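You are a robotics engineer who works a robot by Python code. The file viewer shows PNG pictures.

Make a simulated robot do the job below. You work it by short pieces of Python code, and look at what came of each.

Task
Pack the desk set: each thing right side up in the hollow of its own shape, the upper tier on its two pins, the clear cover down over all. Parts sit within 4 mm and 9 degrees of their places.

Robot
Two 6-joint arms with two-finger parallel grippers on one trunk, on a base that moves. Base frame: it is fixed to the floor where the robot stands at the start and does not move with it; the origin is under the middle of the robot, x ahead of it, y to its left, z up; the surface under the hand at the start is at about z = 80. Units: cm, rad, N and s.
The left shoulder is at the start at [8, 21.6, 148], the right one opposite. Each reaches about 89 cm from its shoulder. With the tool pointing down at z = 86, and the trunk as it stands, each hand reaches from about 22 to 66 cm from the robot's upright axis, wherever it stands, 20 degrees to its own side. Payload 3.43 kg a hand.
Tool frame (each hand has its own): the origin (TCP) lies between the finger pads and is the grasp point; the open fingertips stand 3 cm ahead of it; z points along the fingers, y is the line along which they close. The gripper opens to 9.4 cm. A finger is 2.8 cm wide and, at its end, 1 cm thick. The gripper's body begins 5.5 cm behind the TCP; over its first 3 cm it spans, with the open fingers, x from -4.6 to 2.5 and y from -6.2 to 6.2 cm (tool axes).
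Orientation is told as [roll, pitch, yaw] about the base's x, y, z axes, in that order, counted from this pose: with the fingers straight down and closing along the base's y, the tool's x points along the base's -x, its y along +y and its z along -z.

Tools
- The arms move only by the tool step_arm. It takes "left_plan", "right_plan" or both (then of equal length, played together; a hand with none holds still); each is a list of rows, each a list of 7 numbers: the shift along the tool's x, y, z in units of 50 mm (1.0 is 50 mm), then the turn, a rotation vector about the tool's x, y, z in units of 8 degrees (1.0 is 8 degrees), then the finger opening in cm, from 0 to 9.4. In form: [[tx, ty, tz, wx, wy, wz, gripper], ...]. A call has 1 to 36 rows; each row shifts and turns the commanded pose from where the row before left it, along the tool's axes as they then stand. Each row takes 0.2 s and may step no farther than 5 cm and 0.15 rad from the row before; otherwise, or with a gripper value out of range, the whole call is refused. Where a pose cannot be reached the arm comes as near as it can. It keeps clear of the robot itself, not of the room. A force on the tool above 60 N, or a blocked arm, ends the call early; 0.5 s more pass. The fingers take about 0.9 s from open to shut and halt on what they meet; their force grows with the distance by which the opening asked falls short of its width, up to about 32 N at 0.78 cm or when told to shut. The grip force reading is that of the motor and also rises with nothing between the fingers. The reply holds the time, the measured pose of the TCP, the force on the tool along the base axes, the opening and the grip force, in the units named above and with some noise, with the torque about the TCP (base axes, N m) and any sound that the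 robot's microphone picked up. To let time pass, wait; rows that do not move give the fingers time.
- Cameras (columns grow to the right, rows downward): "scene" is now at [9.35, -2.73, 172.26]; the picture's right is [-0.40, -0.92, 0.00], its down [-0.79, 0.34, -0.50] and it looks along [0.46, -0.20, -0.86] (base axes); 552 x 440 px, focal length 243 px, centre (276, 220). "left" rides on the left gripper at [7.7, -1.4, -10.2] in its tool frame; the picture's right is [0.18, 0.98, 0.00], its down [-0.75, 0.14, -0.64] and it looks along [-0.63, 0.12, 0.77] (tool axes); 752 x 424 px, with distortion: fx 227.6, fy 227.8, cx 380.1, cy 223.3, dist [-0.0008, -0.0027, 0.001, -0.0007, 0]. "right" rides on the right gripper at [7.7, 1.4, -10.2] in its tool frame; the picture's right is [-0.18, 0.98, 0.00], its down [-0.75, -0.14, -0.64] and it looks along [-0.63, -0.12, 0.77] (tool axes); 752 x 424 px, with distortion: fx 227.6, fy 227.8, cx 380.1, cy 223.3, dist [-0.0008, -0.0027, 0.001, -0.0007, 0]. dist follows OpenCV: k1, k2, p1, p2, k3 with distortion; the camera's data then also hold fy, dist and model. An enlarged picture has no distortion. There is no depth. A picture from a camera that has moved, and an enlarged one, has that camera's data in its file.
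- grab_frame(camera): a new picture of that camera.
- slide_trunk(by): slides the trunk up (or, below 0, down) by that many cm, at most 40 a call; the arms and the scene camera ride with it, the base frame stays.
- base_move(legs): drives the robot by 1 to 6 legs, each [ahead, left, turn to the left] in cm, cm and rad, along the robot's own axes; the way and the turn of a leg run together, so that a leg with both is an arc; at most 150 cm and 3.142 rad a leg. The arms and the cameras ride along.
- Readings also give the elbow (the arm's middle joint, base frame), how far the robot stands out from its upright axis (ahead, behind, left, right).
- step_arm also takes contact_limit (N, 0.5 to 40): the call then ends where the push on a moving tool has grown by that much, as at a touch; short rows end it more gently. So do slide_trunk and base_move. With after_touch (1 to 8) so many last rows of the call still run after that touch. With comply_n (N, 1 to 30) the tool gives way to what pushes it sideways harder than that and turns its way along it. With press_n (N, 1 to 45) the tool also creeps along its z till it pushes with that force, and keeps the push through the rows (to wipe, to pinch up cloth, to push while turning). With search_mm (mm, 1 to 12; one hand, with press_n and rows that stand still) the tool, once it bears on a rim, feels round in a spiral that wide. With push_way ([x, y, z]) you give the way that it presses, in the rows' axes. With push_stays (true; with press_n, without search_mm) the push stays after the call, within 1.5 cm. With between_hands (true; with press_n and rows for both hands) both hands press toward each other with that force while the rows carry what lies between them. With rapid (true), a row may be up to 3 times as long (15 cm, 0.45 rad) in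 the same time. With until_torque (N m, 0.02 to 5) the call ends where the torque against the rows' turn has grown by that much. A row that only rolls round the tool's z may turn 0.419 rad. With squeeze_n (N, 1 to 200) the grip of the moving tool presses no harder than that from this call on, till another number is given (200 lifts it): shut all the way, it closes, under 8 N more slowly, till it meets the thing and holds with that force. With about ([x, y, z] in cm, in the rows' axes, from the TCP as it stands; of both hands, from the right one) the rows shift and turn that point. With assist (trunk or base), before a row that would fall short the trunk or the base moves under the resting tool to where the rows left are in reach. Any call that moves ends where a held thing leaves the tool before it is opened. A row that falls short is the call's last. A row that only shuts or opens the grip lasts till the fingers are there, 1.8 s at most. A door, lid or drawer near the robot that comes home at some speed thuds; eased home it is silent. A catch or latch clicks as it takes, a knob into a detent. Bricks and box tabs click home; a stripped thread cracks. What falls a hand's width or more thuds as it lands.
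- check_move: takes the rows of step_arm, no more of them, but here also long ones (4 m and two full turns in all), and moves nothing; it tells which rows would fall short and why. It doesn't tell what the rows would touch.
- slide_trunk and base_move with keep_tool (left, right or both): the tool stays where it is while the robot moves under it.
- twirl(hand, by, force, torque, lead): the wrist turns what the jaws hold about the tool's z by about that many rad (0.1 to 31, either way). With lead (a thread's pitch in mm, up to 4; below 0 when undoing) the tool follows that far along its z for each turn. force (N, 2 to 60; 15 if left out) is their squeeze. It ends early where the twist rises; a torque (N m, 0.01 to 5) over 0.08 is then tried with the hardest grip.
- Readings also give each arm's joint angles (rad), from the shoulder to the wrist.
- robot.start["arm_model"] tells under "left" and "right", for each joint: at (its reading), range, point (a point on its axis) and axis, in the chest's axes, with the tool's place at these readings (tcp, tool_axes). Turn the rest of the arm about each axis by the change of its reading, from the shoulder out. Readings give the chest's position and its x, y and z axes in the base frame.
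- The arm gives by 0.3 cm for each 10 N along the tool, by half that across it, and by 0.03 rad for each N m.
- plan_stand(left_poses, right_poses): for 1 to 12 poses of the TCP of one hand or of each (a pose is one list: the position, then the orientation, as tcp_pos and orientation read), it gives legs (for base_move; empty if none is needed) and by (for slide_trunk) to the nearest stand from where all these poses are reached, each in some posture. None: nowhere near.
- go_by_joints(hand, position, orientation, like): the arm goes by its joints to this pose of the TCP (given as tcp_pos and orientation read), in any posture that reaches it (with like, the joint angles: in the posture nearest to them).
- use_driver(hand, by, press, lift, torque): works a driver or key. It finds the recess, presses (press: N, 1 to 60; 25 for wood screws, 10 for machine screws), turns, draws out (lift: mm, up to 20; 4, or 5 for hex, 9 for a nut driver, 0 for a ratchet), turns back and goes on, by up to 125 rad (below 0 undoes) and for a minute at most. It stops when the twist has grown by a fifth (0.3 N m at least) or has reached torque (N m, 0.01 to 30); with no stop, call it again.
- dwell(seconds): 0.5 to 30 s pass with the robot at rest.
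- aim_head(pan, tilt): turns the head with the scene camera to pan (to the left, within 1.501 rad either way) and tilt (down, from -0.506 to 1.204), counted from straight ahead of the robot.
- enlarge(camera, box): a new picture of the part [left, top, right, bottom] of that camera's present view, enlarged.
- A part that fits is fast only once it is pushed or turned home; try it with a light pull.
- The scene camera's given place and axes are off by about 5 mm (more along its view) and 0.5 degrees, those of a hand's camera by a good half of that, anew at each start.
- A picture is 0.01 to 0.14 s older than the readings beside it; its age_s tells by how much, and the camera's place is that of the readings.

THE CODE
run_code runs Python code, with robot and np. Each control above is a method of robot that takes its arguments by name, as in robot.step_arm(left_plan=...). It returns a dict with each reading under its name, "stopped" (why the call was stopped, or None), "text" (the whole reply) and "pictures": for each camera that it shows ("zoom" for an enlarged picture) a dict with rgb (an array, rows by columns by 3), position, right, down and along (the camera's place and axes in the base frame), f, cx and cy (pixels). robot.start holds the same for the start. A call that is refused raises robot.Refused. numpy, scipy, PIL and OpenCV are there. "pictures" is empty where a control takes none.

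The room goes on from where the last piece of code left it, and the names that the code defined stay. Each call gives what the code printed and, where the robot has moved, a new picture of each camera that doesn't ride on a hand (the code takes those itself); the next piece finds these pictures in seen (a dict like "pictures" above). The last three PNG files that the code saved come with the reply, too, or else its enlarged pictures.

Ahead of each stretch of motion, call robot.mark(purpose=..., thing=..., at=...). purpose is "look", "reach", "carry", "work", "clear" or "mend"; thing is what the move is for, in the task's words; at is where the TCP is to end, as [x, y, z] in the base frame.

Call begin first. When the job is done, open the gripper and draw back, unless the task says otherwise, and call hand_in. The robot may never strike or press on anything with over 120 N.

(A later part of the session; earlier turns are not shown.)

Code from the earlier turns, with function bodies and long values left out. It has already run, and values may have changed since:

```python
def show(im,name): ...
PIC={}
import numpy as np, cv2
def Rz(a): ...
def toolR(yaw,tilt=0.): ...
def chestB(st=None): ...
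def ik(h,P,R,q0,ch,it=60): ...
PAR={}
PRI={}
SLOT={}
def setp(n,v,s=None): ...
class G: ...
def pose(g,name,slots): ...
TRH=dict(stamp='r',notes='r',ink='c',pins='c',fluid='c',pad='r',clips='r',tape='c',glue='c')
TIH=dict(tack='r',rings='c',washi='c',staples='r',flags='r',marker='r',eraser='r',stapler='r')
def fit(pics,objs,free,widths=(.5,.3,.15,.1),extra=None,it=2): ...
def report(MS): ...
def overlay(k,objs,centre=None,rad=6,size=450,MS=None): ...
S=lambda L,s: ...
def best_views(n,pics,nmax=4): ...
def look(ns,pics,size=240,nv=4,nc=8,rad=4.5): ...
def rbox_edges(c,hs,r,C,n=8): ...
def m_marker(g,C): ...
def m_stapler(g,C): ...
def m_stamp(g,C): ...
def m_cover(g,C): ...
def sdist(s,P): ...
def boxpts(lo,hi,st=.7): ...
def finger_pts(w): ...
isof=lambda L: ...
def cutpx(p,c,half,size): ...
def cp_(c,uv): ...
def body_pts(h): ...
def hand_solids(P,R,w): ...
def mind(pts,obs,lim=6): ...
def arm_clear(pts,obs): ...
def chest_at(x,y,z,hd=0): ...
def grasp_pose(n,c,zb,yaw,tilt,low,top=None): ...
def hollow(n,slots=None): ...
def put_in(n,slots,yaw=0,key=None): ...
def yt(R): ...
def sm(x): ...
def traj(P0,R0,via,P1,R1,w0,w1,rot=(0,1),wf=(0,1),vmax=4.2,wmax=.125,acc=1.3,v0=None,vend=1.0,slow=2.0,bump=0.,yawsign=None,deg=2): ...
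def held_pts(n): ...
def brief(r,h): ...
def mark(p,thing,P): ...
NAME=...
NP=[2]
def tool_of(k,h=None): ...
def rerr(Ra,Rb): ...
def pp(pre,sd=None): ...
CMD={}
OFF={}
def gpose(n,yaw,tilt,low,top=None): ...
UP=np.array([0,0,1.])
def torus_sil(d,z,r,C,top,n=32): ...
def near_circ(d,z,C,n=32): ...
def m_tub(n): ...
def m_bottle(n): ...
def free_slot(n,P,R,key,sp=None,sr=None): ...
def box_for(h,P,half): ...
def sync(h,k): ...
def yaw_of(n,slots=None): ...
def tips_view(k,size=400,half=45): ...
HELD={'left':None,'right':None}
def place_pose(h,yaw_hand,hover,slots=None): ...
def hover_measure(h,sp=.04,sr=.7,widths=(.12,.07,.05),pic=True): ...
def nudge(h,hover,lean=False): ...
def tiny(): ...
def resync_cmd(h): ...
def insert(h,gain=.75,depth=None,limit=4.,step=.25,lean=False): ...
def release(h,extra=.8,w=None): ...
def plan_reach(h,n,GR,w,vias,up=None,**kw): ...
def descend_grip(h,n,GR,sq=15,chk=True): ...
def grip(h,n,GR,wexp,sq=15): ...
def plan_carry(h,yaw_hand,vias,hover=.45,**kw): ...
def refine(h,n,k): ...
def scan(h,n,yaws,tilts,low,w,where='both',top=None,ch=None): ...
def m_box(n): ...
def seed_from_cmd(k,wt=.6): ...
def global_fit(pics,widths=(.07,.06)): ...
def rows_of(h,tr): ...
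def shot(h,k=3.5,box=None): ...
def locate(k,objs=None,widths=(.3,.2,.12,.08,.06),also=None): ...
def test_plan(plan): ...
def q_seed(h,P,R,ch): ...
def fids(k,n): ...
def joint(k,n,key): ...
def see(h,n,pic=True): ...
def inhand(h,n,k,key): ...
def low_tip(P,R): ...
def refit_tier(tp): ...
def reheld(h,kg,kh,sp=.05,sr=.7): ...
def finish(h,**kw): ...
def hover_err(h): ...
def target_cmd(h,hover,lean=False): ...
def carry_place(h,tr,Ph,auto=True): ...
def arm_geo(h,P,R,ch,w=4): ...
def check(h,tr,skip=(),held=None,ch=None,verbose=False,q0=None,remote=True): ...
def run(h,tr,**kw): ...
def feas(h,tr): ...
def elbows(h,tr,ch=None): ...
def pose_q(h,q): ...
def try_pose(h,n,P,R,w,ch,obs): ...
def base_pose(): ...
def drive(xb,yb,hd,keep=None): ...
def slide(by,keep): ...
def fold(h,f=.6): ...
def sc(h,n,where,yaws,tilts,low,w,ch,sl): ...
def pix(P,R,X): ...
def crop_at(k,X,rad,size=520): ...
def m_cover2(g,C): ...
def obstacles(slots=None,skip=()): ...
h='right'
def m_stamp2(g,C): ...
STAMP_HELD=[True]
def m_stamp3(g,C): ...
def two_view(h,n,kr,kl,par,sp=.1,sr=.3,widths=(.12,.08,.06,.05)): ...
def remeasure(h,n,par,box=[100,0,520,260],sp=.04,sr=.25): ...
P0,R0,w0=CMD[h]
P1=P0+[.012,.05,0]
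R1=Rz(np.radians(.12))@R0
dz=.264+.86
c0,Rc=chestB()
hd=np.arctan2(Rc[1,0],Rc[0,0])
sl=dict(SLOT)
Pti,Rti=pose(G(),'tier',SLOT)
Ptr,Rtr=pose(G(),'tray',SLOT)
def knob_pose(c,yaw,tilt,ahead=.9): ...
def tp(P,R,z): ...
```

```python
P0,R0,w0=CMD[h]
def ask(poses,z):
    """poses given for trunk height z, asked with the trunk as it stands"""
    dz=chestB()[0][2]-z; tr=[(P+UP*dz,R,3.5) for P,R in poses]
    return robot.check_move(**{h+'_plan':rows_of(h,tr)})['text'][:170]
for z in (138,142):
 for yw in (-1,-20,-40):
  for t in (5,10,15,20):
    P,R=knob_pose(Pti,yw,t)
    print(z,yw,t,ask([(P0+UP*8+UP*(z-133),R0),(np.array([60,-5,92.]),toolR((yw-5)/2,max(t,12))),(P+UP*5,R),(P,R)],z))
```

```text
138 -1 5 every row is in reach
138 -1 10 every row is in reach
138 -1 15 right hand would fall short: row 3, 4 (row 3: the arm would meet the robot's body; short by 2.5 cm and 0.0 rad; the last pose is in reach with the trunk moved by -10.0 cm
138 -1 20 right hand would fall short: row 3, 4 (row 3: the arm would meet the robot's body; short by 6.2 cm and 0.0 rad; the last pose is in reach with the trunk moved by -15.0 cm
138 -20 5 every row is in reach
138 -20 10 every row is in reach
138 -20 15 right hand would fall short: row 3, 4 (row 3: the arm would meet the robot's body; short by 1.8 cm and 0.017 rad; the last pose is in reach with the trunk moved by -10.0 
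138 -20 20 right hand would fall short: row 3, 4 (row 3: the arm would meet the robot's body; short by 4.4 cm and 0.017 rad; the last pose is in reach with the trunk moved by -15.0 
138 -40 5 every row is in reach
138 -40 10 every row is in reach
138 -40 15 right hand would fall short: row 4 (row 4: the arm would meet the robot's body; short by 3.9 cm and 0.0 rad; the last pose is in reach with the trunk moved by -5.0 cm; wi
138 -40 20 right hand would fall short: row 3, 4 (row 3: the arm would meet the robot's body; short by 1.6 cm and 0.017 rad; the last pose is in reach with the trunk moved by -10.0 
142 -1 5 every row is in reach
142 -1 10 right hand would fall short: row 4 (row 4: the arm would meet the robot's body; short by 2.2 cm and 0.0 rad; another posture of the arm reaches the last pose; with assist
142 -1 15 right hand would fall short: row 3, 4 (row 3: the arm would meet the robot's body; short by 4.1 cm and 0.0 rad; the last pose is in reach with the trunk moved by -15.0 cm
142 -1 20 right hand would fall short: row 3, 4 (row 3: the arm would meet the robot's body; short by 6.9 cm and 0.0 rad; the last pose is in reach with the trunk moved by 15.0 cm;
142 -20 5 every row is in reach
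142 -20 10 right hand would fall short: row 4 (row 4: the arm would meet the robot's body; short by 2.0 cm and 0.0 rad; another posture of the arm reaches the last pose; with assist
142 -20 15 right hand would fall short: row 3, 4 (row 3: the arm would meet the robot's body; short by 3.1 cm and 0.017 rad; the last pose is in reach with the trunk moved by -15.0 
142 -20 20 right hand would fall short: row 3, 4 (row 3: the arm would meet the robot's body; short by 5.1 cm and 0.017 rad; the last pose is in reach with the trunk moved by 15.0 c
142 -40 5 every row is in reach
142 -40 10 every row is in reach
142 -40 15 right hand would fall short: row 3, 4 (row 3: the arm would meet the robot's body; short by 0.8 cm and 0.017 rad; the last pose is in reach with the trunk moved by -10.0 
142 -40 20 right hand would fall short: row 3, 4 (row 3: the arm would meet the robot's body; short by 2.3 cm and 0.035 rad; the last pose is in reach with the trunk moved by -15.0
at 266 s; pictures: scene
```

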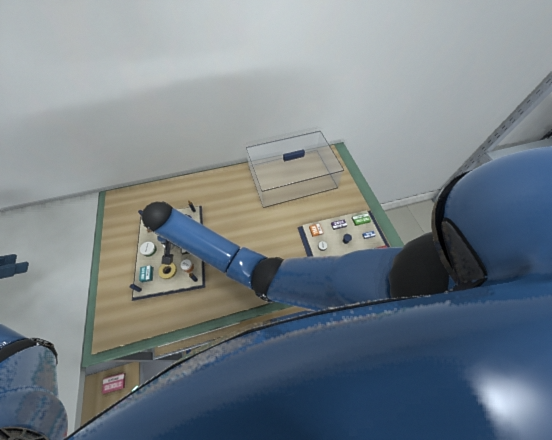

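```python
release(h,.6); mark('clear',NAME['pad'],CMD[h][0]+UP*5); slide(5.,None); print(NAME.get('tier'),NAME.get('cover'))
k=shot(h); locate(k); sync(h,k); show(overlay(k,[m for m in SLOT if m!='cover'],None,size=1600),'a.png')
n='tier'; KY,KT=-1.1,7.
Pg,Rg=knob_pose(Pti,KY,KT); P0,R0,w0=CMD[h]; Pp=Pg+UP*3.2-OFF[h]*.5
for bump in (0,3,6):
    tr=traj(P0,R0,[P0+[-.5,-4,.8],np.array([58,-2,91.3]),np.array([52,-22,91.]),Pp+[.1,.5,1.3]],Pp,Rg,w0,3.9,rot=(.1,.9),wf=(.2,.7),vmax=4.6,vend=1.6,v0=1.5,bump=bump)
    try: check(h,tr,verbose=True); print('ok',bump); break
    except Exception as e: print('fail',bump)
print(Pg,low_tip(Pg,Rg)-Pti[2])
```

```text
t=267.1 stopped=None tcp=[62.6  22.59 85.68] cmd=[62.84 22.64 85.54] yt=[-5.05  9.22] F=[0.3, -0.2, 0.2] w=4.9 g=0.1 chest=132.97
   ["right joints allow a turn about the tool's z of: [2.094, -3.84]"]
t=268.3 stopped=None tcp=[ 60.61  64.05 102.97] cmd=[ 60.93  63.73 103.  ] yt=[-41.94  36.84] F=[1.0, -0.3, -0.1] w=3.74 g=0.0 chest=137.86
t=268.3 stopped=None tcp=[62.68 22.68 90.64] cmd=[62.84 22.64 90.54] yt=[-5.05  9.22] F=[-0.5, 0.9, 1.1] w=4.9 g=0.1 chest=137.86
upper tier clear cover
r100:tray 113/116 0.10
actual [62.75 22.58 90.53] [-5.13  9.13] act-cmd [-0.089 -0.052 -0.014] [-0.17 -0.11 -0.24]
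0 [62.7 21.8 90.7] [-5.  9.] 4.9 ik=-0.0- mg=0.32j5 ext=9.6- fing=3.17fluid body=6- arm=16.1tray other=23.19arm
1 [62.4 20.1 90.9] [-5.  9.] 4.9 ik=-0.0- mg=0.28j5 ext=11.0- fing=4.18pad body=6- arm=16.5tray other=24-
2 [61.9 17.2 91.1] [-5.  9.] 4.9 ik=-0.0- mg=0.24j5 ext=13.2- fing=4.41pad body=6- arm=17.2tray other=24-
3 [61.1 13.1 91.3] [-5.  9.] 4.9 ik=-0.0- mg=0.2j5 ext=16.2- fing=6- body=6- arm=17.3table other=24-
4 [60.2  8.7 91.3] [-4.  9.] 4.8 ik=-0.0- mg=0.17j5 ext=19.1- fing=6- body=6- arm=16.3table other=24-
5 [59.2  4.3 91.3] [-4.  9.] 4.6 ik=-0.0- mg=0.15j5 ext=21.7- fing=6- body=6- arm=15.8table other=24-
6 [58.2 -0.1 91.3] [-3.  8.] 4.5 ik=-0.0- mg=0.14j5 ext=24.1- fing=6- body=6- arm=15.8table other=24-
7 [57.1 -4.4 91.2] [-3.  8.] 4.3 ik=-0.0- mg=0.13j5 ext=26.2- fing=6- body=6- arm=16.3table other=24-
8 [55.9 -8.7 91.2] [-2.  8.] 4.1 ik=-0.0- mg=0.13j5 ext=27.9- fing=6- body=6- arm=16.9table other=24-
9 [ 54.6 -13.   91.1] [-2.  7.] 3.9 ik=-0.0- mg=0.13j5 ext=29.2- fing=5.75tack body=6- arm=17.5table other=24-
10 [ 53.3 -17.3  91. ] [-1.  7.] 3.9 ik=-0.0- mg=0.13j5 ext=30.1- fing=4.58rings body=6- arm=17.9table other=24-
11 [ 52.  -21.6  90.9] [-1.  7.] 3.9 ik=-0.0- mg=0.14j5 ext=30.4- fing=4.33tier body=6- arm=18.1table other=24-
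12 [ 50.9 -25.1  90.7] [-1.  7.] 3.9 ik=-0.0- mg=0.14j5 ext=30.3- fing=2.47tier body=6- arm=18.2table other=24-
13 [ 50.1 -27.4  90.3] [-1.  7.] 3.9 ik=-0.0- mg=0.15j5 ext=29.8- fing=2.06tier body=6- arm=18.1table other=24-
14 [ 49.7 -28.8  89.6] [-1.  7.] 3.9 ik=-0.0- mg=0.17j5 ext=29.2- fing=1.52tier body=6- arm=17.9table other=24-
15 [ 49.5 -29.2  89. ] [-1.  7.] 3.9 ik=-0.0- mg=0.19j5 ext=28.7- fing=1.17tier body=6- arm=17.8table other=24-
16 rows; ik -0.0 -@0 | mg 0.13 j5@7 | ext 9.6 -@0 | fing 1.17 tier@15 | body 6 -@0 | arm 15.8 table@5 | other 23.19 arm@0
ok 0
[ 49.57832053 -29.17125066  85.7863949 ] 1.7809170740411417
at 268 s; pictures: scene, a.png
```

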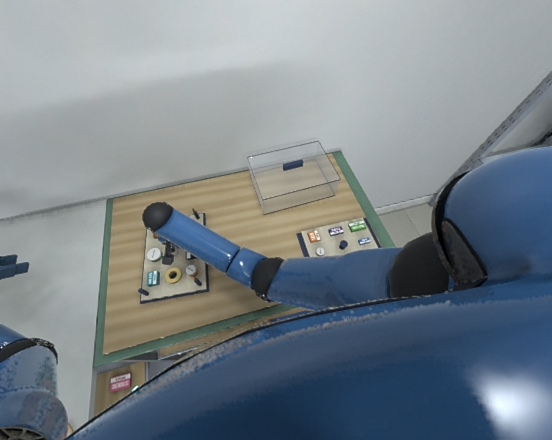

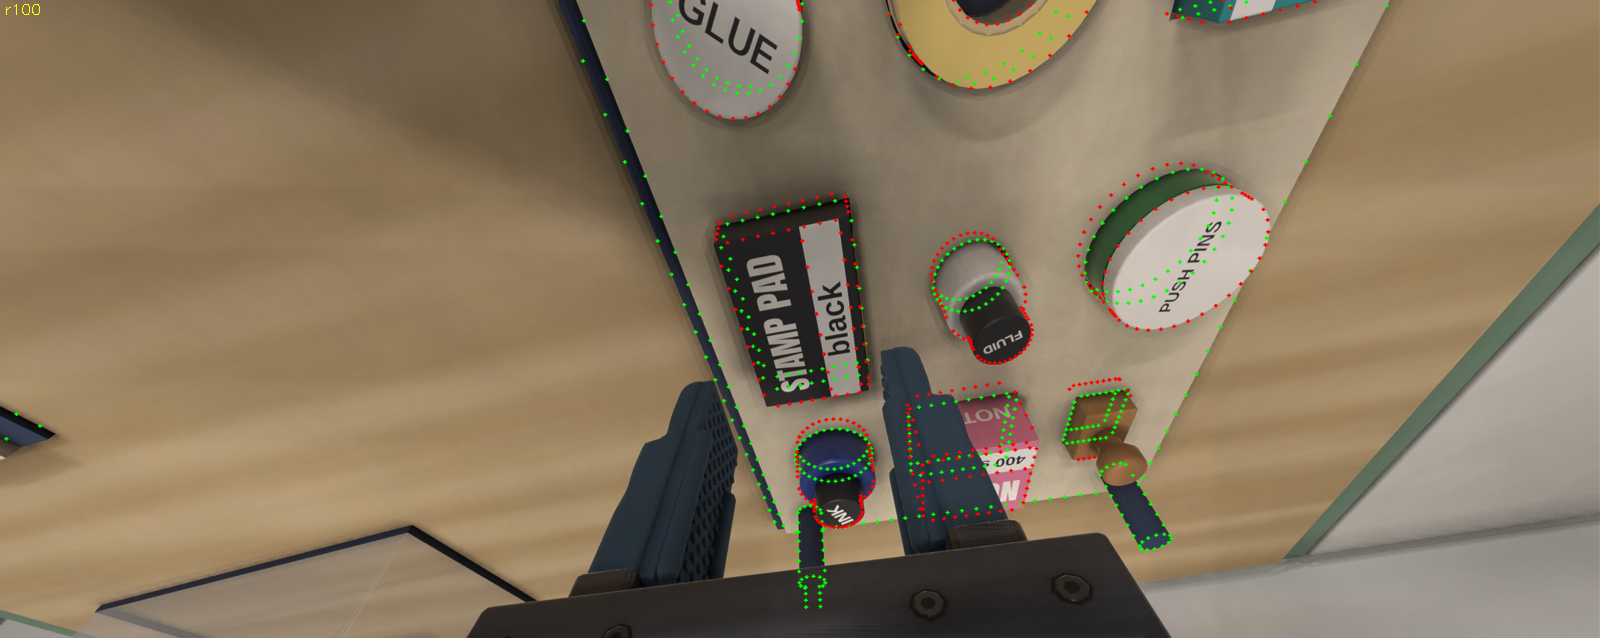

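```python
mark('reach',NAME['tier'],Pg); run(h,tr)
kr=shot(h,3.5,[100,0,680,300]); kl=shot('left',4,[60,0,440,240]); ks=shot('scene',6,[125,200,225,315])
MS,sd=fit([kr],['tier'],lambda x:x.startswith(f'pic.{kr}.'),(.3,.2,.12,.08,.06)); report(MS); sync(h,kr)
for k_ in (kl,ks): MS,sd=fit([k_],['tray'],lambda x:x.startswith(f'pic.{k_}.'),(.4,.25,.15,.1,.07)); report(MS)
show(overlay(kr,[m for m in SLOT if m!='cover'],None,size=1600),'a.png'); show(PIC[kl]['rgb'][::-1,::-1].copy(),'b.png'); show(cv2.resize(PIC[ks]['rgb'],None,fx=1.4,fy=1.4,interpolation=cv2.INTER_CUBIC),'c.png')
```

```text
t=272.1 stopped=None tcp=[ 49.36 -29.16  89.24] cmd=[ 49.62 -29.15  88.99] yt=[-1.15  7.28] F=[0.2, -0.1, 0.3] w=3.9 g=0.1 chest=137.96
   ["right joints allow a turn about the tool's z of: [3.491, -2.443]"]
r101:tier 177/185 0.14
actual [ 49.53 -29.32  89.07] [-1.15  7.22] act-cmd [-0.089 -0.177  0.075] [-0.1  -0.22 -0.05]
l102:tray 299/306 0.22
s103:tray 422/439 0.15
at 272 s; pictures: scene, a.png, b.png, c.png
```

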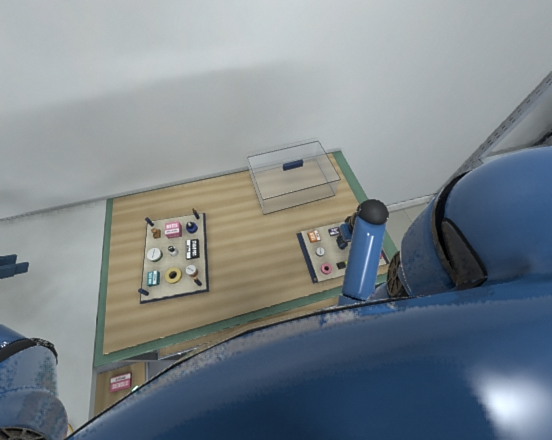

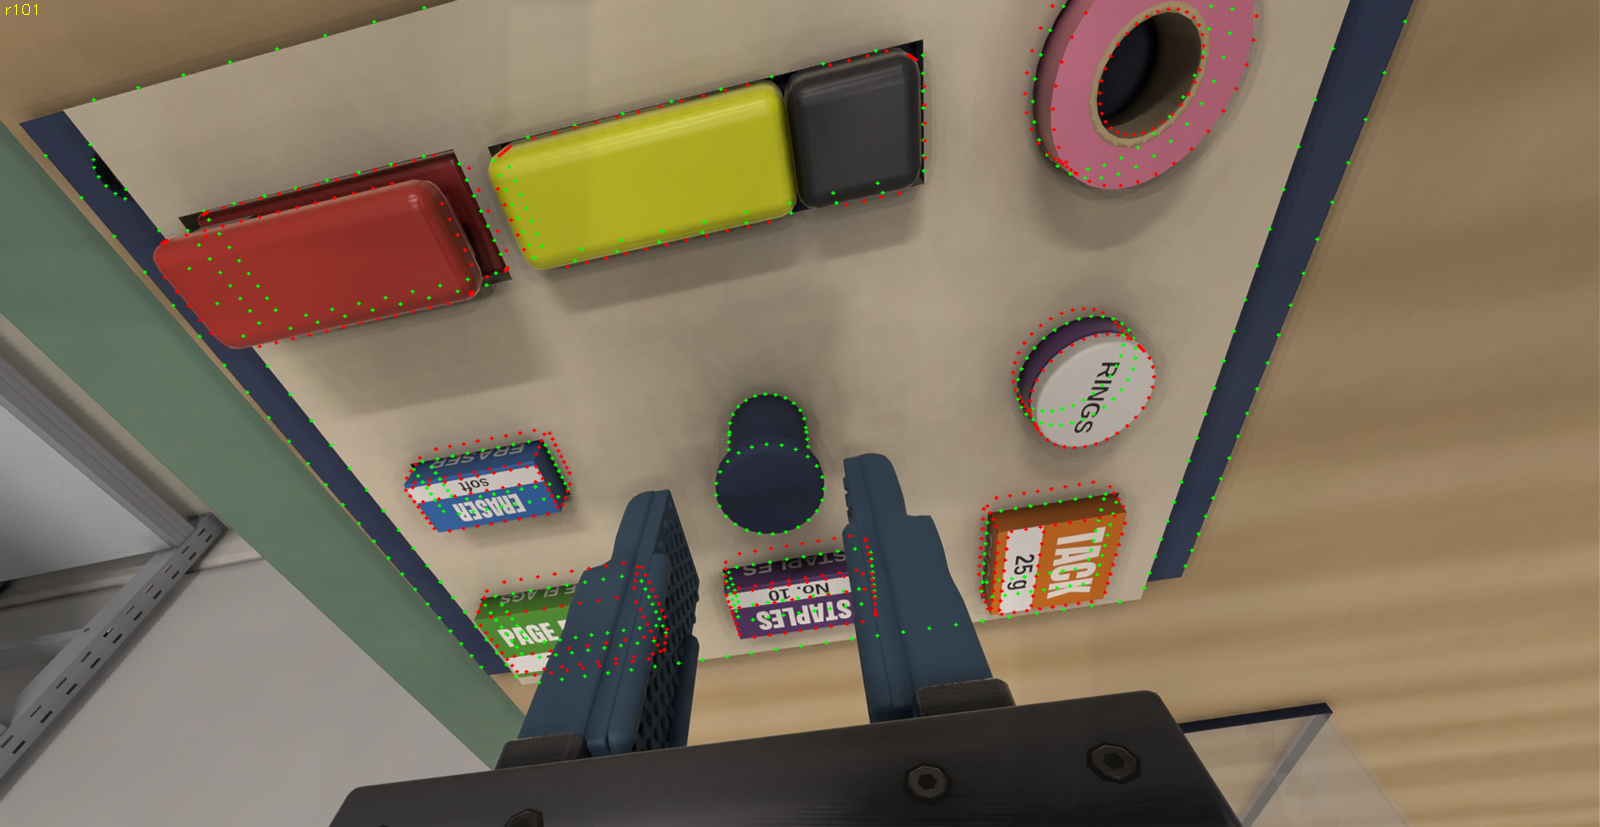

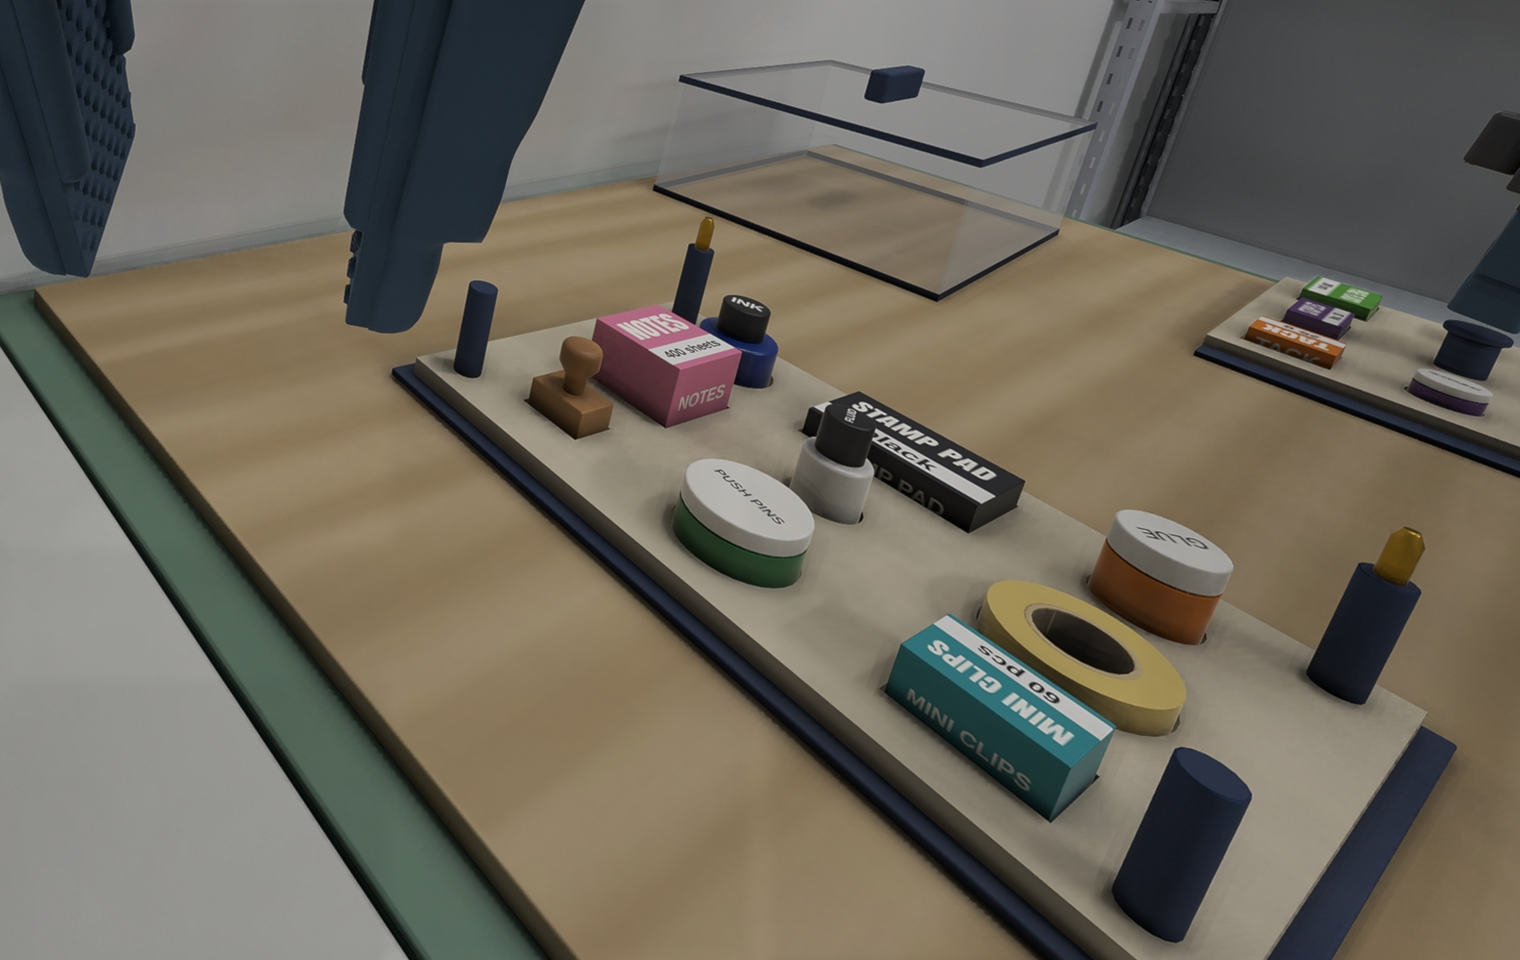

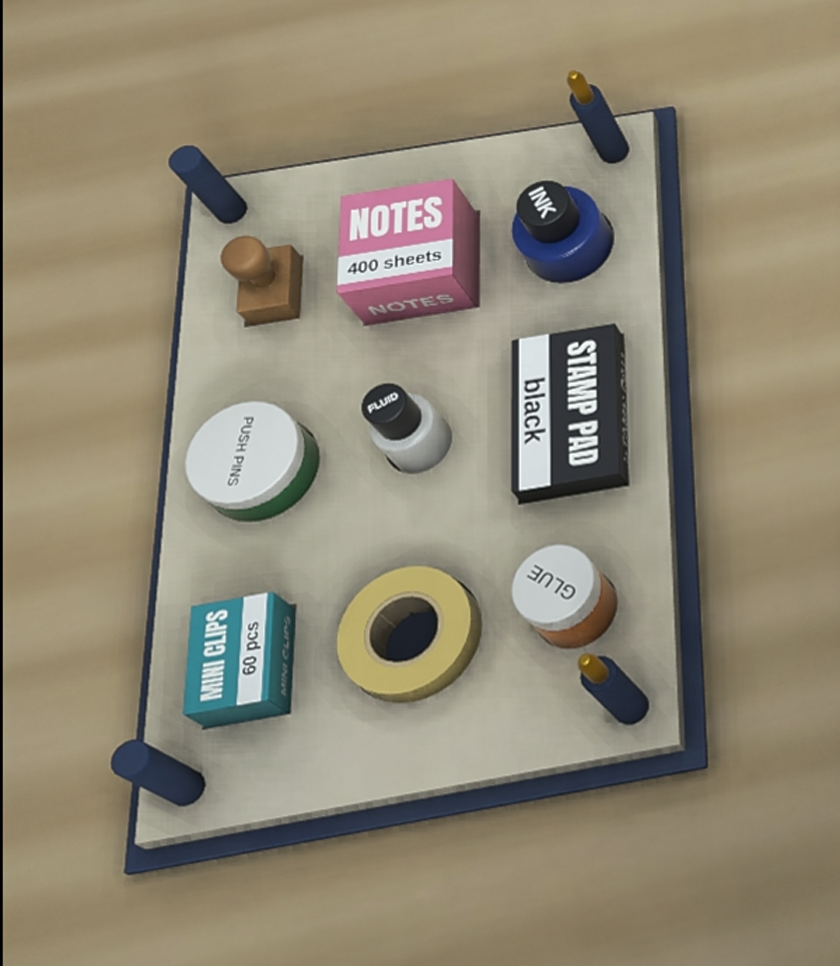

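```python
STAMP_HELD[0]=False
def seat_check(pics,names):
    for m_ in names:
        key=SLOT[m_][1]; sv={a:(PAR[a],PRI.get(a)) for a in PAR if a.startswith(key+'.')}
        for a in sv: setp(a,PAR[a],.3 if a[-2:] in('.x','.y','.z') else 2.)
        try:
            MS,sd=fit(pics,[m_],lambda x:x.startswith(key+'.'),(.15,.1,.07))
            d={a.split('.')[-1]:PAR[a]-sv[a][0] for a in sv}
            print(f"{m_:8s} dx {d['x']:+.2f} dy {d['y']:+.2f} dz {d['z']:+.2f} lean {d['rx']:+.1f} {d['ry']:+.1f} yaw {d['yaw']:+.1f} pts {sum(len(m['r']) for m in MS)} res {np.median(np.abs(np.concatenate([m['r'] for m in MS]))):.2f}")
        except Exception as e: print(m_,'ERR',e)
        for a,(v,p) in sv.items():
            PAR[a]=v
            if p is None: PRI.pop(a,None)
            else: PRI[a]=p
seat_check([kl,ks],list(TRH)); seat_check([kr],list(TIH))
```

```text
stamp    dx -0.02 dy -0.07 dz +0.01 lean +0.3 -0.1 yaw +0.1 pts 51 res 0.11
notes    dx -0.02 dy +0.04 dz +0.02 lean -0.1 -0.1 yaw +0.2 pts 112 res 0.15
ink      dx +0.07 dy +0.08 dz -0.01 lean +0.2 -0.1 yaw +0.0 pts 81 res 0.13
pins     dx -0.07 dy +0.00 dz +0.02 lean +0.0 +0.2 yaw +0.0 pts 87 res 0.15
fluid    dx +0.03 dy -0.08 dz -0.03 lean -0.5 +0.3 yaw -0.0 pts 73 res 0.16
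pad      dx -0.05 dy -0.03 dz +0.01 lean +0.1 +0.1 yaw -0.0 pts 88 res 0.14
clips    dx -0.04 dy +0.02 dz +0.03 lean -0.1 +0.2 yaw +0.0 pts 114 res 0.20
tape     dx +0.00 dy +0.04 dz -0.00 lean -0.1 +0.0 yaw +0.0 pts 140 res 0.14
glue     dx +0.02 dy +0.01 dz +0.01 lean +0.1 -0.3 yaw -0.0 pts 87 res 0.15
tack     dx -0.01 dy +0.01 dz -0.06 lean +0.2 +0.0 yaw +0.3 pts 39 res 0.06
rings    dx +0.01 dy -0.02 dz +0.01 lean +0.6 -0.4 yaw +0.0 pts 41 res 0.15
washi    dx +0.07 dy +0.03 dz +0.06 lean -0.1 -0.2 yaw +0.0 pts 57 res 0.17
staples  dx +0.04 dy -0.01 dz +0.02 lean -0.0 +0.1 yaw +0.1 pts 38 res 0.20
flags    dx +0.05 dy +0.01 dz +0.04 lean +0.5 -0.2 yaw -0.2 pts 13 res 0.16
marker   dx +0.04 dy -0.07 dz +0.06 lean -0.4 -0.6 yaw +0.1 pts 30 res 0.41
eraser   dx +0.02 dy +0.04 dz -0.06 lean +0.1 -0.1 yaw -0.2 pts 54 res 0.20
stapler  dx +0.00 dy +0.00 dz -0.02 lean -0.1 -1.4 yaw -0.5 pts 44 res 0.26
at 272 s; pictures: none, as the robot has not moved
```

```python
Pg,Rg=knob_pose(Pti,KY,KT,ahead=.85); P0,R0,w0=CMD[h]; P1=Pg-OFF[h]
tr=traj(P0,R0,[],P1,Rg,w0,w0,vend=.8,slow=1.); check(h,tr)
r=run(h,tr+[tr[-1],(tr[-1][0],tr[-1][1],0.)],squeeze_n=200)
kg=shot(h,3.5,[100,0,680,300]); MS,sd=fit([kg],['tier'],lambda x:x.startswith(f'pic.{kg}.'),(.3,.2,.12,.08,.06)); report(MS); sync(h,kg)
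Pt,Rt=tool_of(kg); print('tier in tool',(Pti-Pt)@Rt,'knob head in tool',(Pti+UP*4.04-Pt)@Rt,'tips over cream',low_tip(Pt,Rt)-Pti[2]-1.2); print(r['right_moment'],r['right_ft_force'])
show(overlay(kg,[m for m in SLOT if m!='cover'],None,size=1600),'a.png')
```

```text
4 rows; ik -0.0 -@0 | mg 0.21 j5@0 | ext 26.2 -@3 | fing 0.54 tier@3 | body 6 -@0 | arm 15.1 tier@3 | other 24 -@0
t=274.2 stopped=None tcp=[ 49.5 -29.   85.8] cmd=[ 49.67 -28.99  85.66] yt=[-1.16  7.28] F=[-1.0, -0.3, 0.5] w=2.67 g=32.5 chest=137.96
   ["right joints allow a turn about the tool's z of: [3.491, -2.443]"]
r104:tier 142/152 0.27
actual [ 49.6  -29.19  85.64] [-1.21  7.13] act-cmd [-0.071 -0.191 -0.019] [-0.15 -0.13 -0.11]
tier in tool [0.50984708 0.02594088 4.75873188] knob head in tool [0.00812818 0.01559967 0.75001996] tips over cream 0.4346314704596097
[0.0, 0.04, 0.01] [-1.0, -0.3, 0.5]
at 274 s; pictures: scene, a.png
```

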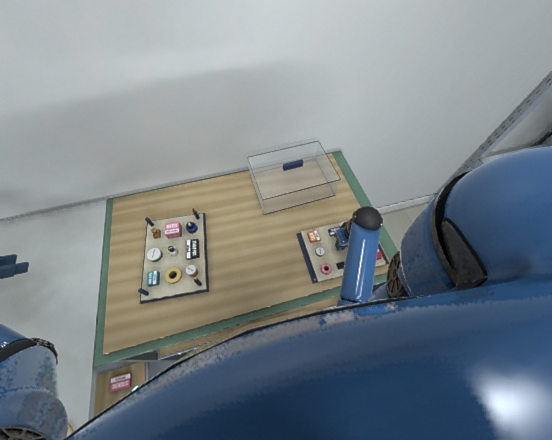

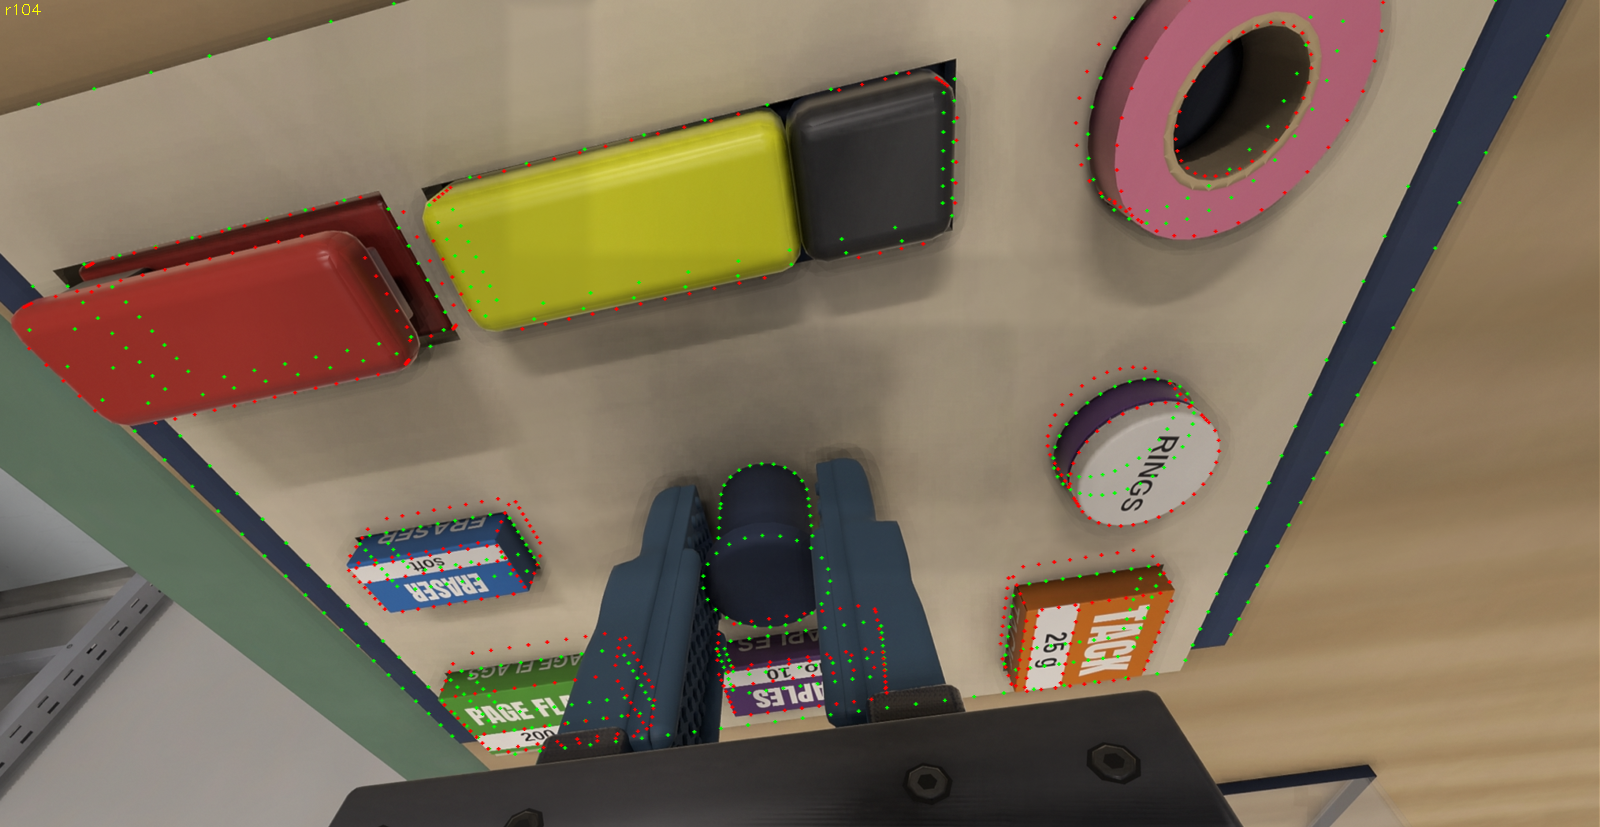

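```python
L2,Wt=PAR['tier.L2'],PAR['tier.W']
per=np.array([(u,v) for u in np.linspace(-L2/2,L2/2,21) for v in(-Wt/2,Wt/2)]+[(u,v) for u in(-L2/2,L2/2) for v in np.linspace(-Wt/2,Wt/2,15)])
inn=np.array([(u,v) for u in np.linspace(-L2/2,L2/2,29) for v in np.linspace(-Wt/2,Wt/2,21)])
TPTS=np.vstack([np.c_[inn,np.zeros(len(inn))],np.c_[per,np.full(len(per),1.2)],np.c_[per*[.85,.85],np.full(len(per),3.1)]])
HELD[h]=('tier',(Pti-Pt)@Rt,Rt.T@Rti,2.67,TPTS)
TGT=Ptr+UP*PAR['tray.ph']
def tier_tool(c,yaw):
    _,p_,R_=HELD[h][:3]; R=Rz(np.radians(yaw))@R_.T; return c-R@p_,R
mark('carry',NAME['tier'],tier_tool(TGT,yaw_of('tray'))[0]); r=slide(6.,None); print(r['right_moment'],r['right_ft_force'],r.get('right_mean force'))
def big_measure(n,ref,lbox,sbox_,rbox=[100,0,680,300],sp=.15,sr=1.5,w0=(.35,.2,.12,.08,.06)):
    _,p_,R_=HELD[h][:3]; Pt,Rt=CMD[h][0]+OFF[h],CMD[h][1]; key=f'{n}@h{NP[0]}'
    SLOT[n]=free_slot(n,Pt+Rt@p_,Rt@R_,key,sp,sr); kr=shot(h,3.5,rbox); kl=shot('left',4,lbox); ks=shot('scene',5,sbox_)
    for k_ in(kl,ks): MS,sd=fit([k_],ref,lambda x:x.startswith(f'pic.{k_}.'),(.3,.2,.12,.08,.06)); report(MS)
    MS,sd=fit([kr,kl,ks],[n]+ref,lambda x:x.startswith(key+'.') or any(x.startswith(f'pic.{k_}.') for k_ in(kr,kl,ks)),w0); report(MS)
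    P,R=pose(G(),n,SLOT); Pt,Rt=tool_of(kr); print(' slip(tool)',np.round((P-Pt)@Rt-p_,3),np.round(rerr(R,Rt@R_)@Rt,2),' lean',np.round(np.degrees(R[:2,2]),2),'pos',np.round(P,2),'yaw',round(yaw_of(n),2))
    HELD[h]=(n,(P-Pt)@Rt,Rt.T@R)+HELD[h][3:]; sync(h,kr); return kr,kl,ks
kr,kl,ks=big_measure('tier',['tray','cover'],[0,0,400,240],[230,130,400,300])
show(overlay(kr,['tier','cover'],None,size=1400),'a.png'); show(overlay(ks,['tier','cover'],None,size=1000),'b.png')
```

```text
t=275.5 stopped=None tcp=[ 60.65  64.   109.05] cmd=[ 60.93  63.73 109.  ] yt=[-41.96  36.96] F=[0.3, 0.1, 0.0] w=3.74 g=0.0 chest=144.01
t=275.5 stopped=None tcp=[ 49.37 -29.16  91.67] cmd=[ 49.67 -28.99  91.66] yt=[-1.08  7.1 ] F=[0.3, -0.1, -2.4] w=2.67 g=32.0 chest=144.01
[-0.01, -0.01, -0.02] [0.3, -0.1, -2.4] None
l106:tray 271/280 0.16; l106:cover 402/405 0.10
s107:cover 320/322 0.11
r105:tier 133/141 0.16; l106:tier 192/194 0.17; l106:tray 271/280 0.16; l106:cover 402/405 0.10; s107:tier 135/135 0.23; s107:cover 320/322 0.11
 slip(tool) [ 0.005  0.    -0.001] [0.   0.02 0.03]  lean [ 0.12 -0.02] pos [ 49.7  -29.15  86.76] yaw -91.06
actual [ 49.62 -29.17  91.55] [-1.15  7.04] act-cmd [-0.05  -0.172 -0.112] [-0.13 -0.03 -0.05]
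at 276 s; pictures: scene, a.png, b.png
```

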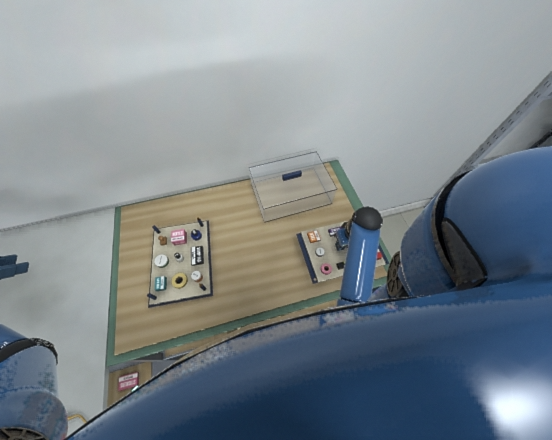

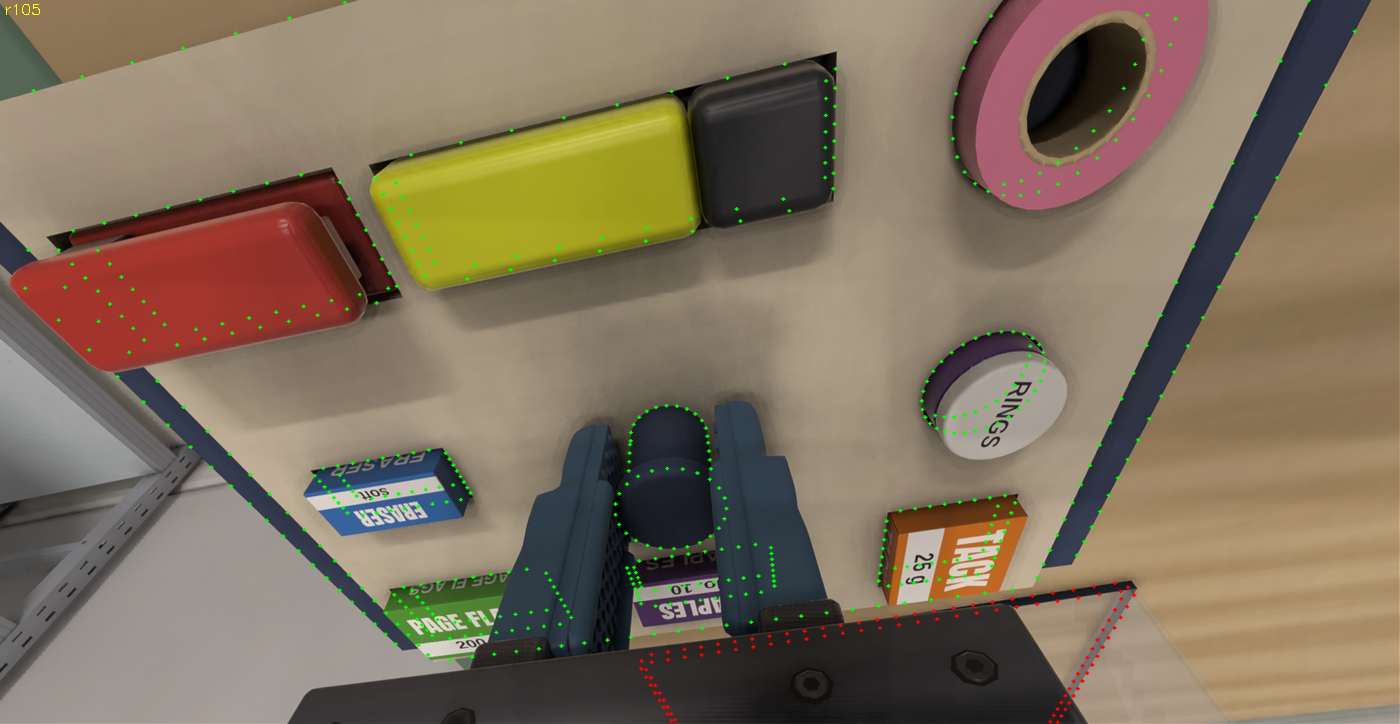

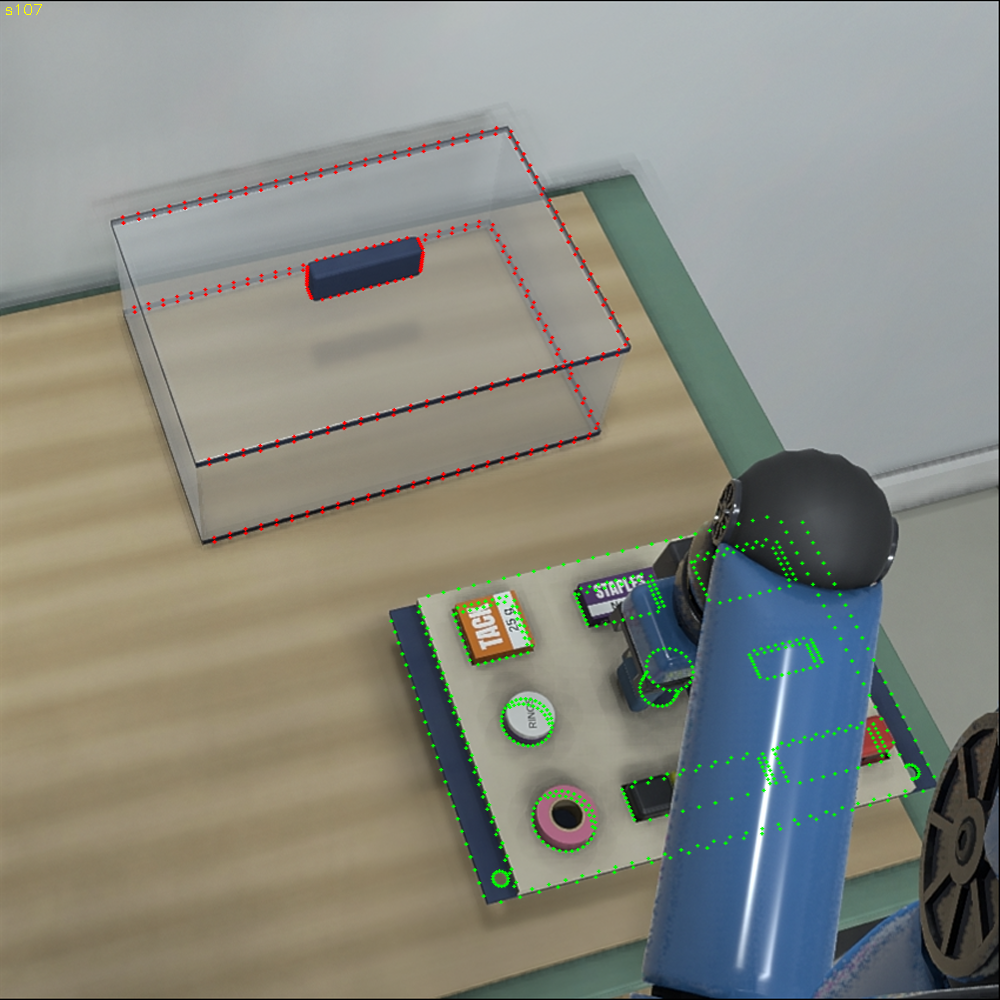

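```python
def self_clear(h,tr,pts_,ch=None):
    ch=ch or chestB(); _,p_,R_=HELD[h][:3]; out=[]; q=None
    for P,R,w in tr:
        q,e,mg,J=ik(h,P,R,q if q is not None else q_seed(h,P,R,ch),ch); X=(pts_@R_.T+p_)@R.T+P; d=[]
        for a,b,rad in((J[1],J[3],6.),(J[3],J[5],5.5)):
            t=np.clip((X-a)@(b-a)/((b-a)@(b-a)),0,1); d.append((np.linalg.norm(X-a-t[:,None]*(b-a),axis=1)-rad).min())
        out.append((round(min(d),1),round(float((X[:,:2]-ch[0][:2]).__pow__(2).sum(1).min()**.5),1)))
    return out
Ph,Rh=tier_tool(TGT+UP*(2.0+.8),yaw_of('tray')); P0,R0,w0=CMD[h]; Pp=Ph-OFF[h]*.6; off=P0-pose(G(),'tier',SLOT)[0]
vias=[np.array(v)+[0,0,4.8] for v in [(50.3,-24,89),(51.5,-10,91.5),(54,7,91.8),(60,22,91.6),(63.2,28.5,91.)]]
tr=traj(P0,R0,vias,Pp,Rh,0,0,rot=(.1,.88),vmax=3.8,wmax=.11,acc=.9,v0=.9,vend=.7)
SK=tuple(TIH)+('tier',)
check(h,tr,skip=SK,held=HELD[h],verbose=True); print([(float(a),b) for a,b in self_clear(h,tr,TPTS)])
```

```text
0 [ 49.7 -28.7  91.8] [-1.  7.] 2.7 ik=-0.0- mg=0.3j5 ext=26.3- fing=6- body=6- arm=22.9table other=24- held=6-
1 [ 49.8 -27.8  92.1] [-1.  7.] 2.7 ik=-0.0- mg=0.29j5 ext=26.7- fing=6- body=6- arm=23.1table other=24- held=6-
2 [ 50.  -26.3  92.6] [-1.  7.] 2.7 ik=-0.0- mg=0.28j5 ext=27.5- fing=6- body=6- arm=23.3table other=24- held=6-
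3 [ 50.2 -24.1  93.4] [-1.  7.] 2.7 ik=-0.0- mg=0.26j5 ext=28.4- fing=6- body=6- arm=23.7table other=24- held=6-
4 [ 50.5 -21.   94.2] [-0.  7.] 2.7 ik=-0.0- mg=0.24j5 ext=29.4- fing=6- body=6- arm=24- other=24- held=6-
5 [ 50.8 -17.8  94.8] [2. 7.] 2.7 ik=-0.0- mg=0.22j5 ext=30.0- fing=6- body=6- arm=24- other=24- held=6-
6 [ 51.1 -15.   95.3] [6. 7.] 2.7 ik=-0.0- mg=0.2j5 ext=30.3- fing=6- body=6- arm=24- other=24- held=6-
7 [ 51.3 -12.5  95.6] [11.  7.] 2.7 ik=-0.0- mg=0.19j5 ext=30.3- fing=6- body=6- arm=24- other=24- held=6-
8 [ 51.6 -10.2  95.9] [16.  7.] 2.7 ik=-0.0- mg=0.18j5 ext=30.0- fing=6- body=6- arm=24- other=24- held=6-
9 [51.8 -8.1 96.1] [21.  7.] 2.7 ik=-0.0- mg=0.17j5 ext=29.7- fing=6- body=6- arm=23.9table other=24- held=5.53cover
10 [52.1 -6.  96.2] [26.  7.] 2.7 ik=-0.0- mg=0.16j5 ext=29.2- fing=6- body=6- arm=23.6table other=24- held=4.32cover
11 [52.4 -4.  96.3] [31.  7.] 2.7 ik=-0.0- mg=0.16j5 ext=28.6- fing=6- body=6- arm=23.3table other=24- held=3.21cover
12 [52.6 -2.1 96.3] [36.  7.] 2.7 ik=-0.0- mg=0.15j5 ext=27.9- fing=6- body=6- arm=23.0table other=24- held=2.22cover
13 [52.9 -0.2 96.4] [41.  7.] 2.7 ik=-0.0- mg=0.15j5 ext=27.0- fing=6- body=6- arm=22.7table other=24- held=1.76cover
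14 [53.3  1.7 96.4] [47.  7.] 2.7 ik=-0.0- mg=0.15j5 ext=26.1- fing=6- body=6- arm=22.4table other=24- held=3.65cover
15 [53.7  3.7 96.4] [52.  7.] 2.7 ik=-0.0- mg=0.15j5 ext=25.1- fing=6- body=6- arm=22.1table other=24- held=3.2tray
16 [54.1  5.6 96.4] [57.  7.] 2.7 ik=-0.0- mg=0.15j5 ext=23.9- fing=6- body=6- arm=21.9table other=24- held=2.94tray
17 [54.7  7.6 96.4] [62.  7.] 2.7 ik=-0.0- mg=0.16j5 ext=22.6- fing=6- body=6- arm=21.8table other=24- held=2.79tray
18 [55.3  9.6 96.4] [67.  7.] 2.7 ik=-0.0- mg=0.16j5 ext=21.2- fing=6- body=6- arm=21.9table other=24- held=2.79tray
19 [56.  11.8 96.4] [72.  7.] 2.7 ik=-0.0- mg=0.17j5 ext=19.5- fing=6- body=6- arm=22.1table other=24- held=2.77tray
20 [56.9 14.1 96.4] [76.  7.] 2.7 ik=-0.0- mg=0.19j5 ext=17.7- fing=6- body=6- arm=22.6table other=24- held=2.75tray
21 [57.9 16.7 96.4] [81.  7.] 2.7 ik=-0.0- mg=0.22j5 ext=15.5- fing=6- body=6- arm=23.0tray other=24- held=2.71tray
22 [59.1 19.6 96.3] [84.  7.] 2.7 ik=-0.0- mg=0.26j5 ext=12.9- fing=6- body=6- arm=22.3tray other=24- held=2.64tray
23 [60.4 22.7 96.2] [85.  7.] 2.7 ik=-0.0- mg=0.31j5 ext=10.1- fing=6- body=6- arm=22.0tray other=24- held=2.51tray
24 [61.6 25.1 96. ] [85.  7.] 2.7 ik=-0.0- mg=0.37j5 ext=7.8- fing=6- body=6- arm=22.0tray other=24- held=2.34tray
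25 [62.4 26.7 95.7] [85.  7.] 2.7 ik=-0.0- mg=0.42j5 ext=6.2- fing=6- body=6- arm=22.1tray other=24- held=2.09tray
26 [62.8 27.6 95.5] [85.  7.] 2.7 ik=-0.0- mg=0.45j5 ext=5.3- fing=6- body=6- arm=22.1tray other=24- held=1.83tray
27 [63.1 28.1 95.2] [85.  7.] 2.7 ik=-0.0- mg=0.48j5 ext=4.6- fing=5.87fluid body=6- arm=22.1tray other=24- held=1.55tray
28 [63.3 28.6 94.8] [85.  7.] 2.7 ik=-0.0- mg=0.51j5 ext=3.9- fing=5.44fluid body=6- arm=22.0tray other=23.63arm held=1.15tray
29 [63.5 28.9 94.4] [85.  7.] 2.7 ik=-0.0- mg=0.54j5 ext=3.5- fing=5.01fluid body=6- arm=21.9tray other=23.42arm held=0.74tray
30 rows; ik -0.0 -@0 | mg 0.15 j5@12 | ext 3.5 -@29 | fing 5.01 fluid@29 | body 6 -@0 | arm 21.8 table@17 | other 23.42 arm@29 | held 0.74 tray@29
  held: [6, 6, 6, 6, 6, 6, 6, 6, 6, 5.53, 4.32, 3.21, 2.22, 1.76, 3.65, 3.2, 2.94, 2.79, 2.79, 2.77, 2.75, 2.71, 2.64, 2.51, 2.34, 2.09, 1.83, 1.55, 1.15, 0.74]
[(15.4, 33.6), (15.3, 33.2), (15.2, 32.6), (15.0, 31.7), (14.8, 30.6), (14.7, 29.3), (14.5, 28.1), (14.3, 27.0), (14.2, 26.1), (14.1, 25.4), (14.0, 24.8), (14.0, 24.3), (13.9, 23.9), (13.8, 23.8), (13.8, 23.8), (13.8, 24.0), (13.7, 24.4), (13.7, 25.1), (13.8, 25.9), (13.9, 27.0), (14.0, 28.4), (14.3, 30.1), (14.8, 32.1), (15.5, 34.3), (16.1, 36.1), (16.5, 37.4), (16.8, 38.1), (16.9, 38.6), (17.0, 39.0), (17.1, 39.3)]
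at 276 s; pictures: scene
```

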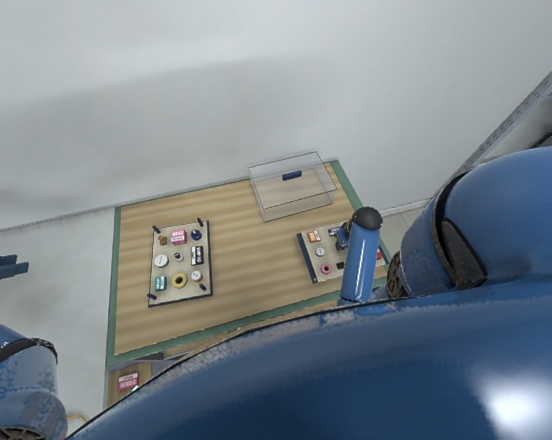

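```python
for rot_,xs in (((.3,.93),(53,56,61)),((.38,.95),(53.5,56.5,61)),((.45,.97),(54,57,61))):
    vias=[np.array(v)+[0,0,4.8] for v in [(50.6,-24,89),(xs[0],-10,91.6),(xs[1],7,92),(xs[2],22,91.8),(63.2,28.5,91.2)]]
    tr=traj(P0,R0,vias,Pp,Rh,0,0,rot=rot_,vmax=3.9,wmax=.115,acc=.9,v0=.9,vend=.7)
    check(h,tr,skip=SK,held=HELD[h]); sc_=self_clear(h,tr,TPTS); print(rot_,min(a for a,b in sc_),min(b for a,b in sc_))
tiny()
```

```text
30 rows; ik -0.0 -@0 | mg 0.15 j5@8 | ext 3.5 -@29 | fing 5.01 fluid@29 | body 6 -@0 | arm 21.8 table@14 | other 23.42 arm@29 | held 0.74 tray@29
  held: [6, 6, 6, 6, 6, 6, 6, 6, 6, 5.87, 4.25, 2.71, 1.29, 1.36, 3.32, 3.08, 2.99, 2.99, 2.98, 2.96, 2.92, 2.89, 2.83, 2.72, 2.56, 2.28, 1.96, 1.64, 1.18, 0.74]
(0.3, 0.93) 13.8 27.9
30 rows; ik -0.0 -@0 | mg 0.14 j5@9 | ext 3.5 -@29 | fing 5.01 fluid@29 | body 6 -@0 | arm 21.8 table@12 | other 23.42 arm@29 | held 0.74 tray@29
  held: [6, 6, 6, 6, 6, 6, 6, 6, 6, 6, 4.49, 2.81, 1.24, 1.79, 3.4, 3.01, 3.0, 2.99, 2.97, 2.95, 2.91, 2.86, 2.82, 2.71, 2.56, 2.29, 1.97, 1.65, 1.19, 0.74]
(0.38, 0.95) 13.7 29.8
31 rows; ik -0.0 -@0 | mg 0.14 j5@9 | ext 3.5 -@30 | fing 5.01 fluid@30 | body 6 -@0 | arm 21.8 table@11 | other 23.42 arm@30 | held 0.74 tray@30
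  held: [6, 6, 6, 6, 6, 6, 6, 6, 6, 6, 5.26, 3.61, 1.93, 1.35, 3.17, 3.0, 3.0, 3.0, 2.97, 2.95, 2.92, 2.87, 2.82, 2.77, 2.67, 2.53, 2.26, 1.96, 1.63, 1.18, 0.74]
(0.45, 0.97) 13.6 31.2
at 276 s; pictures: scene, t.png
```

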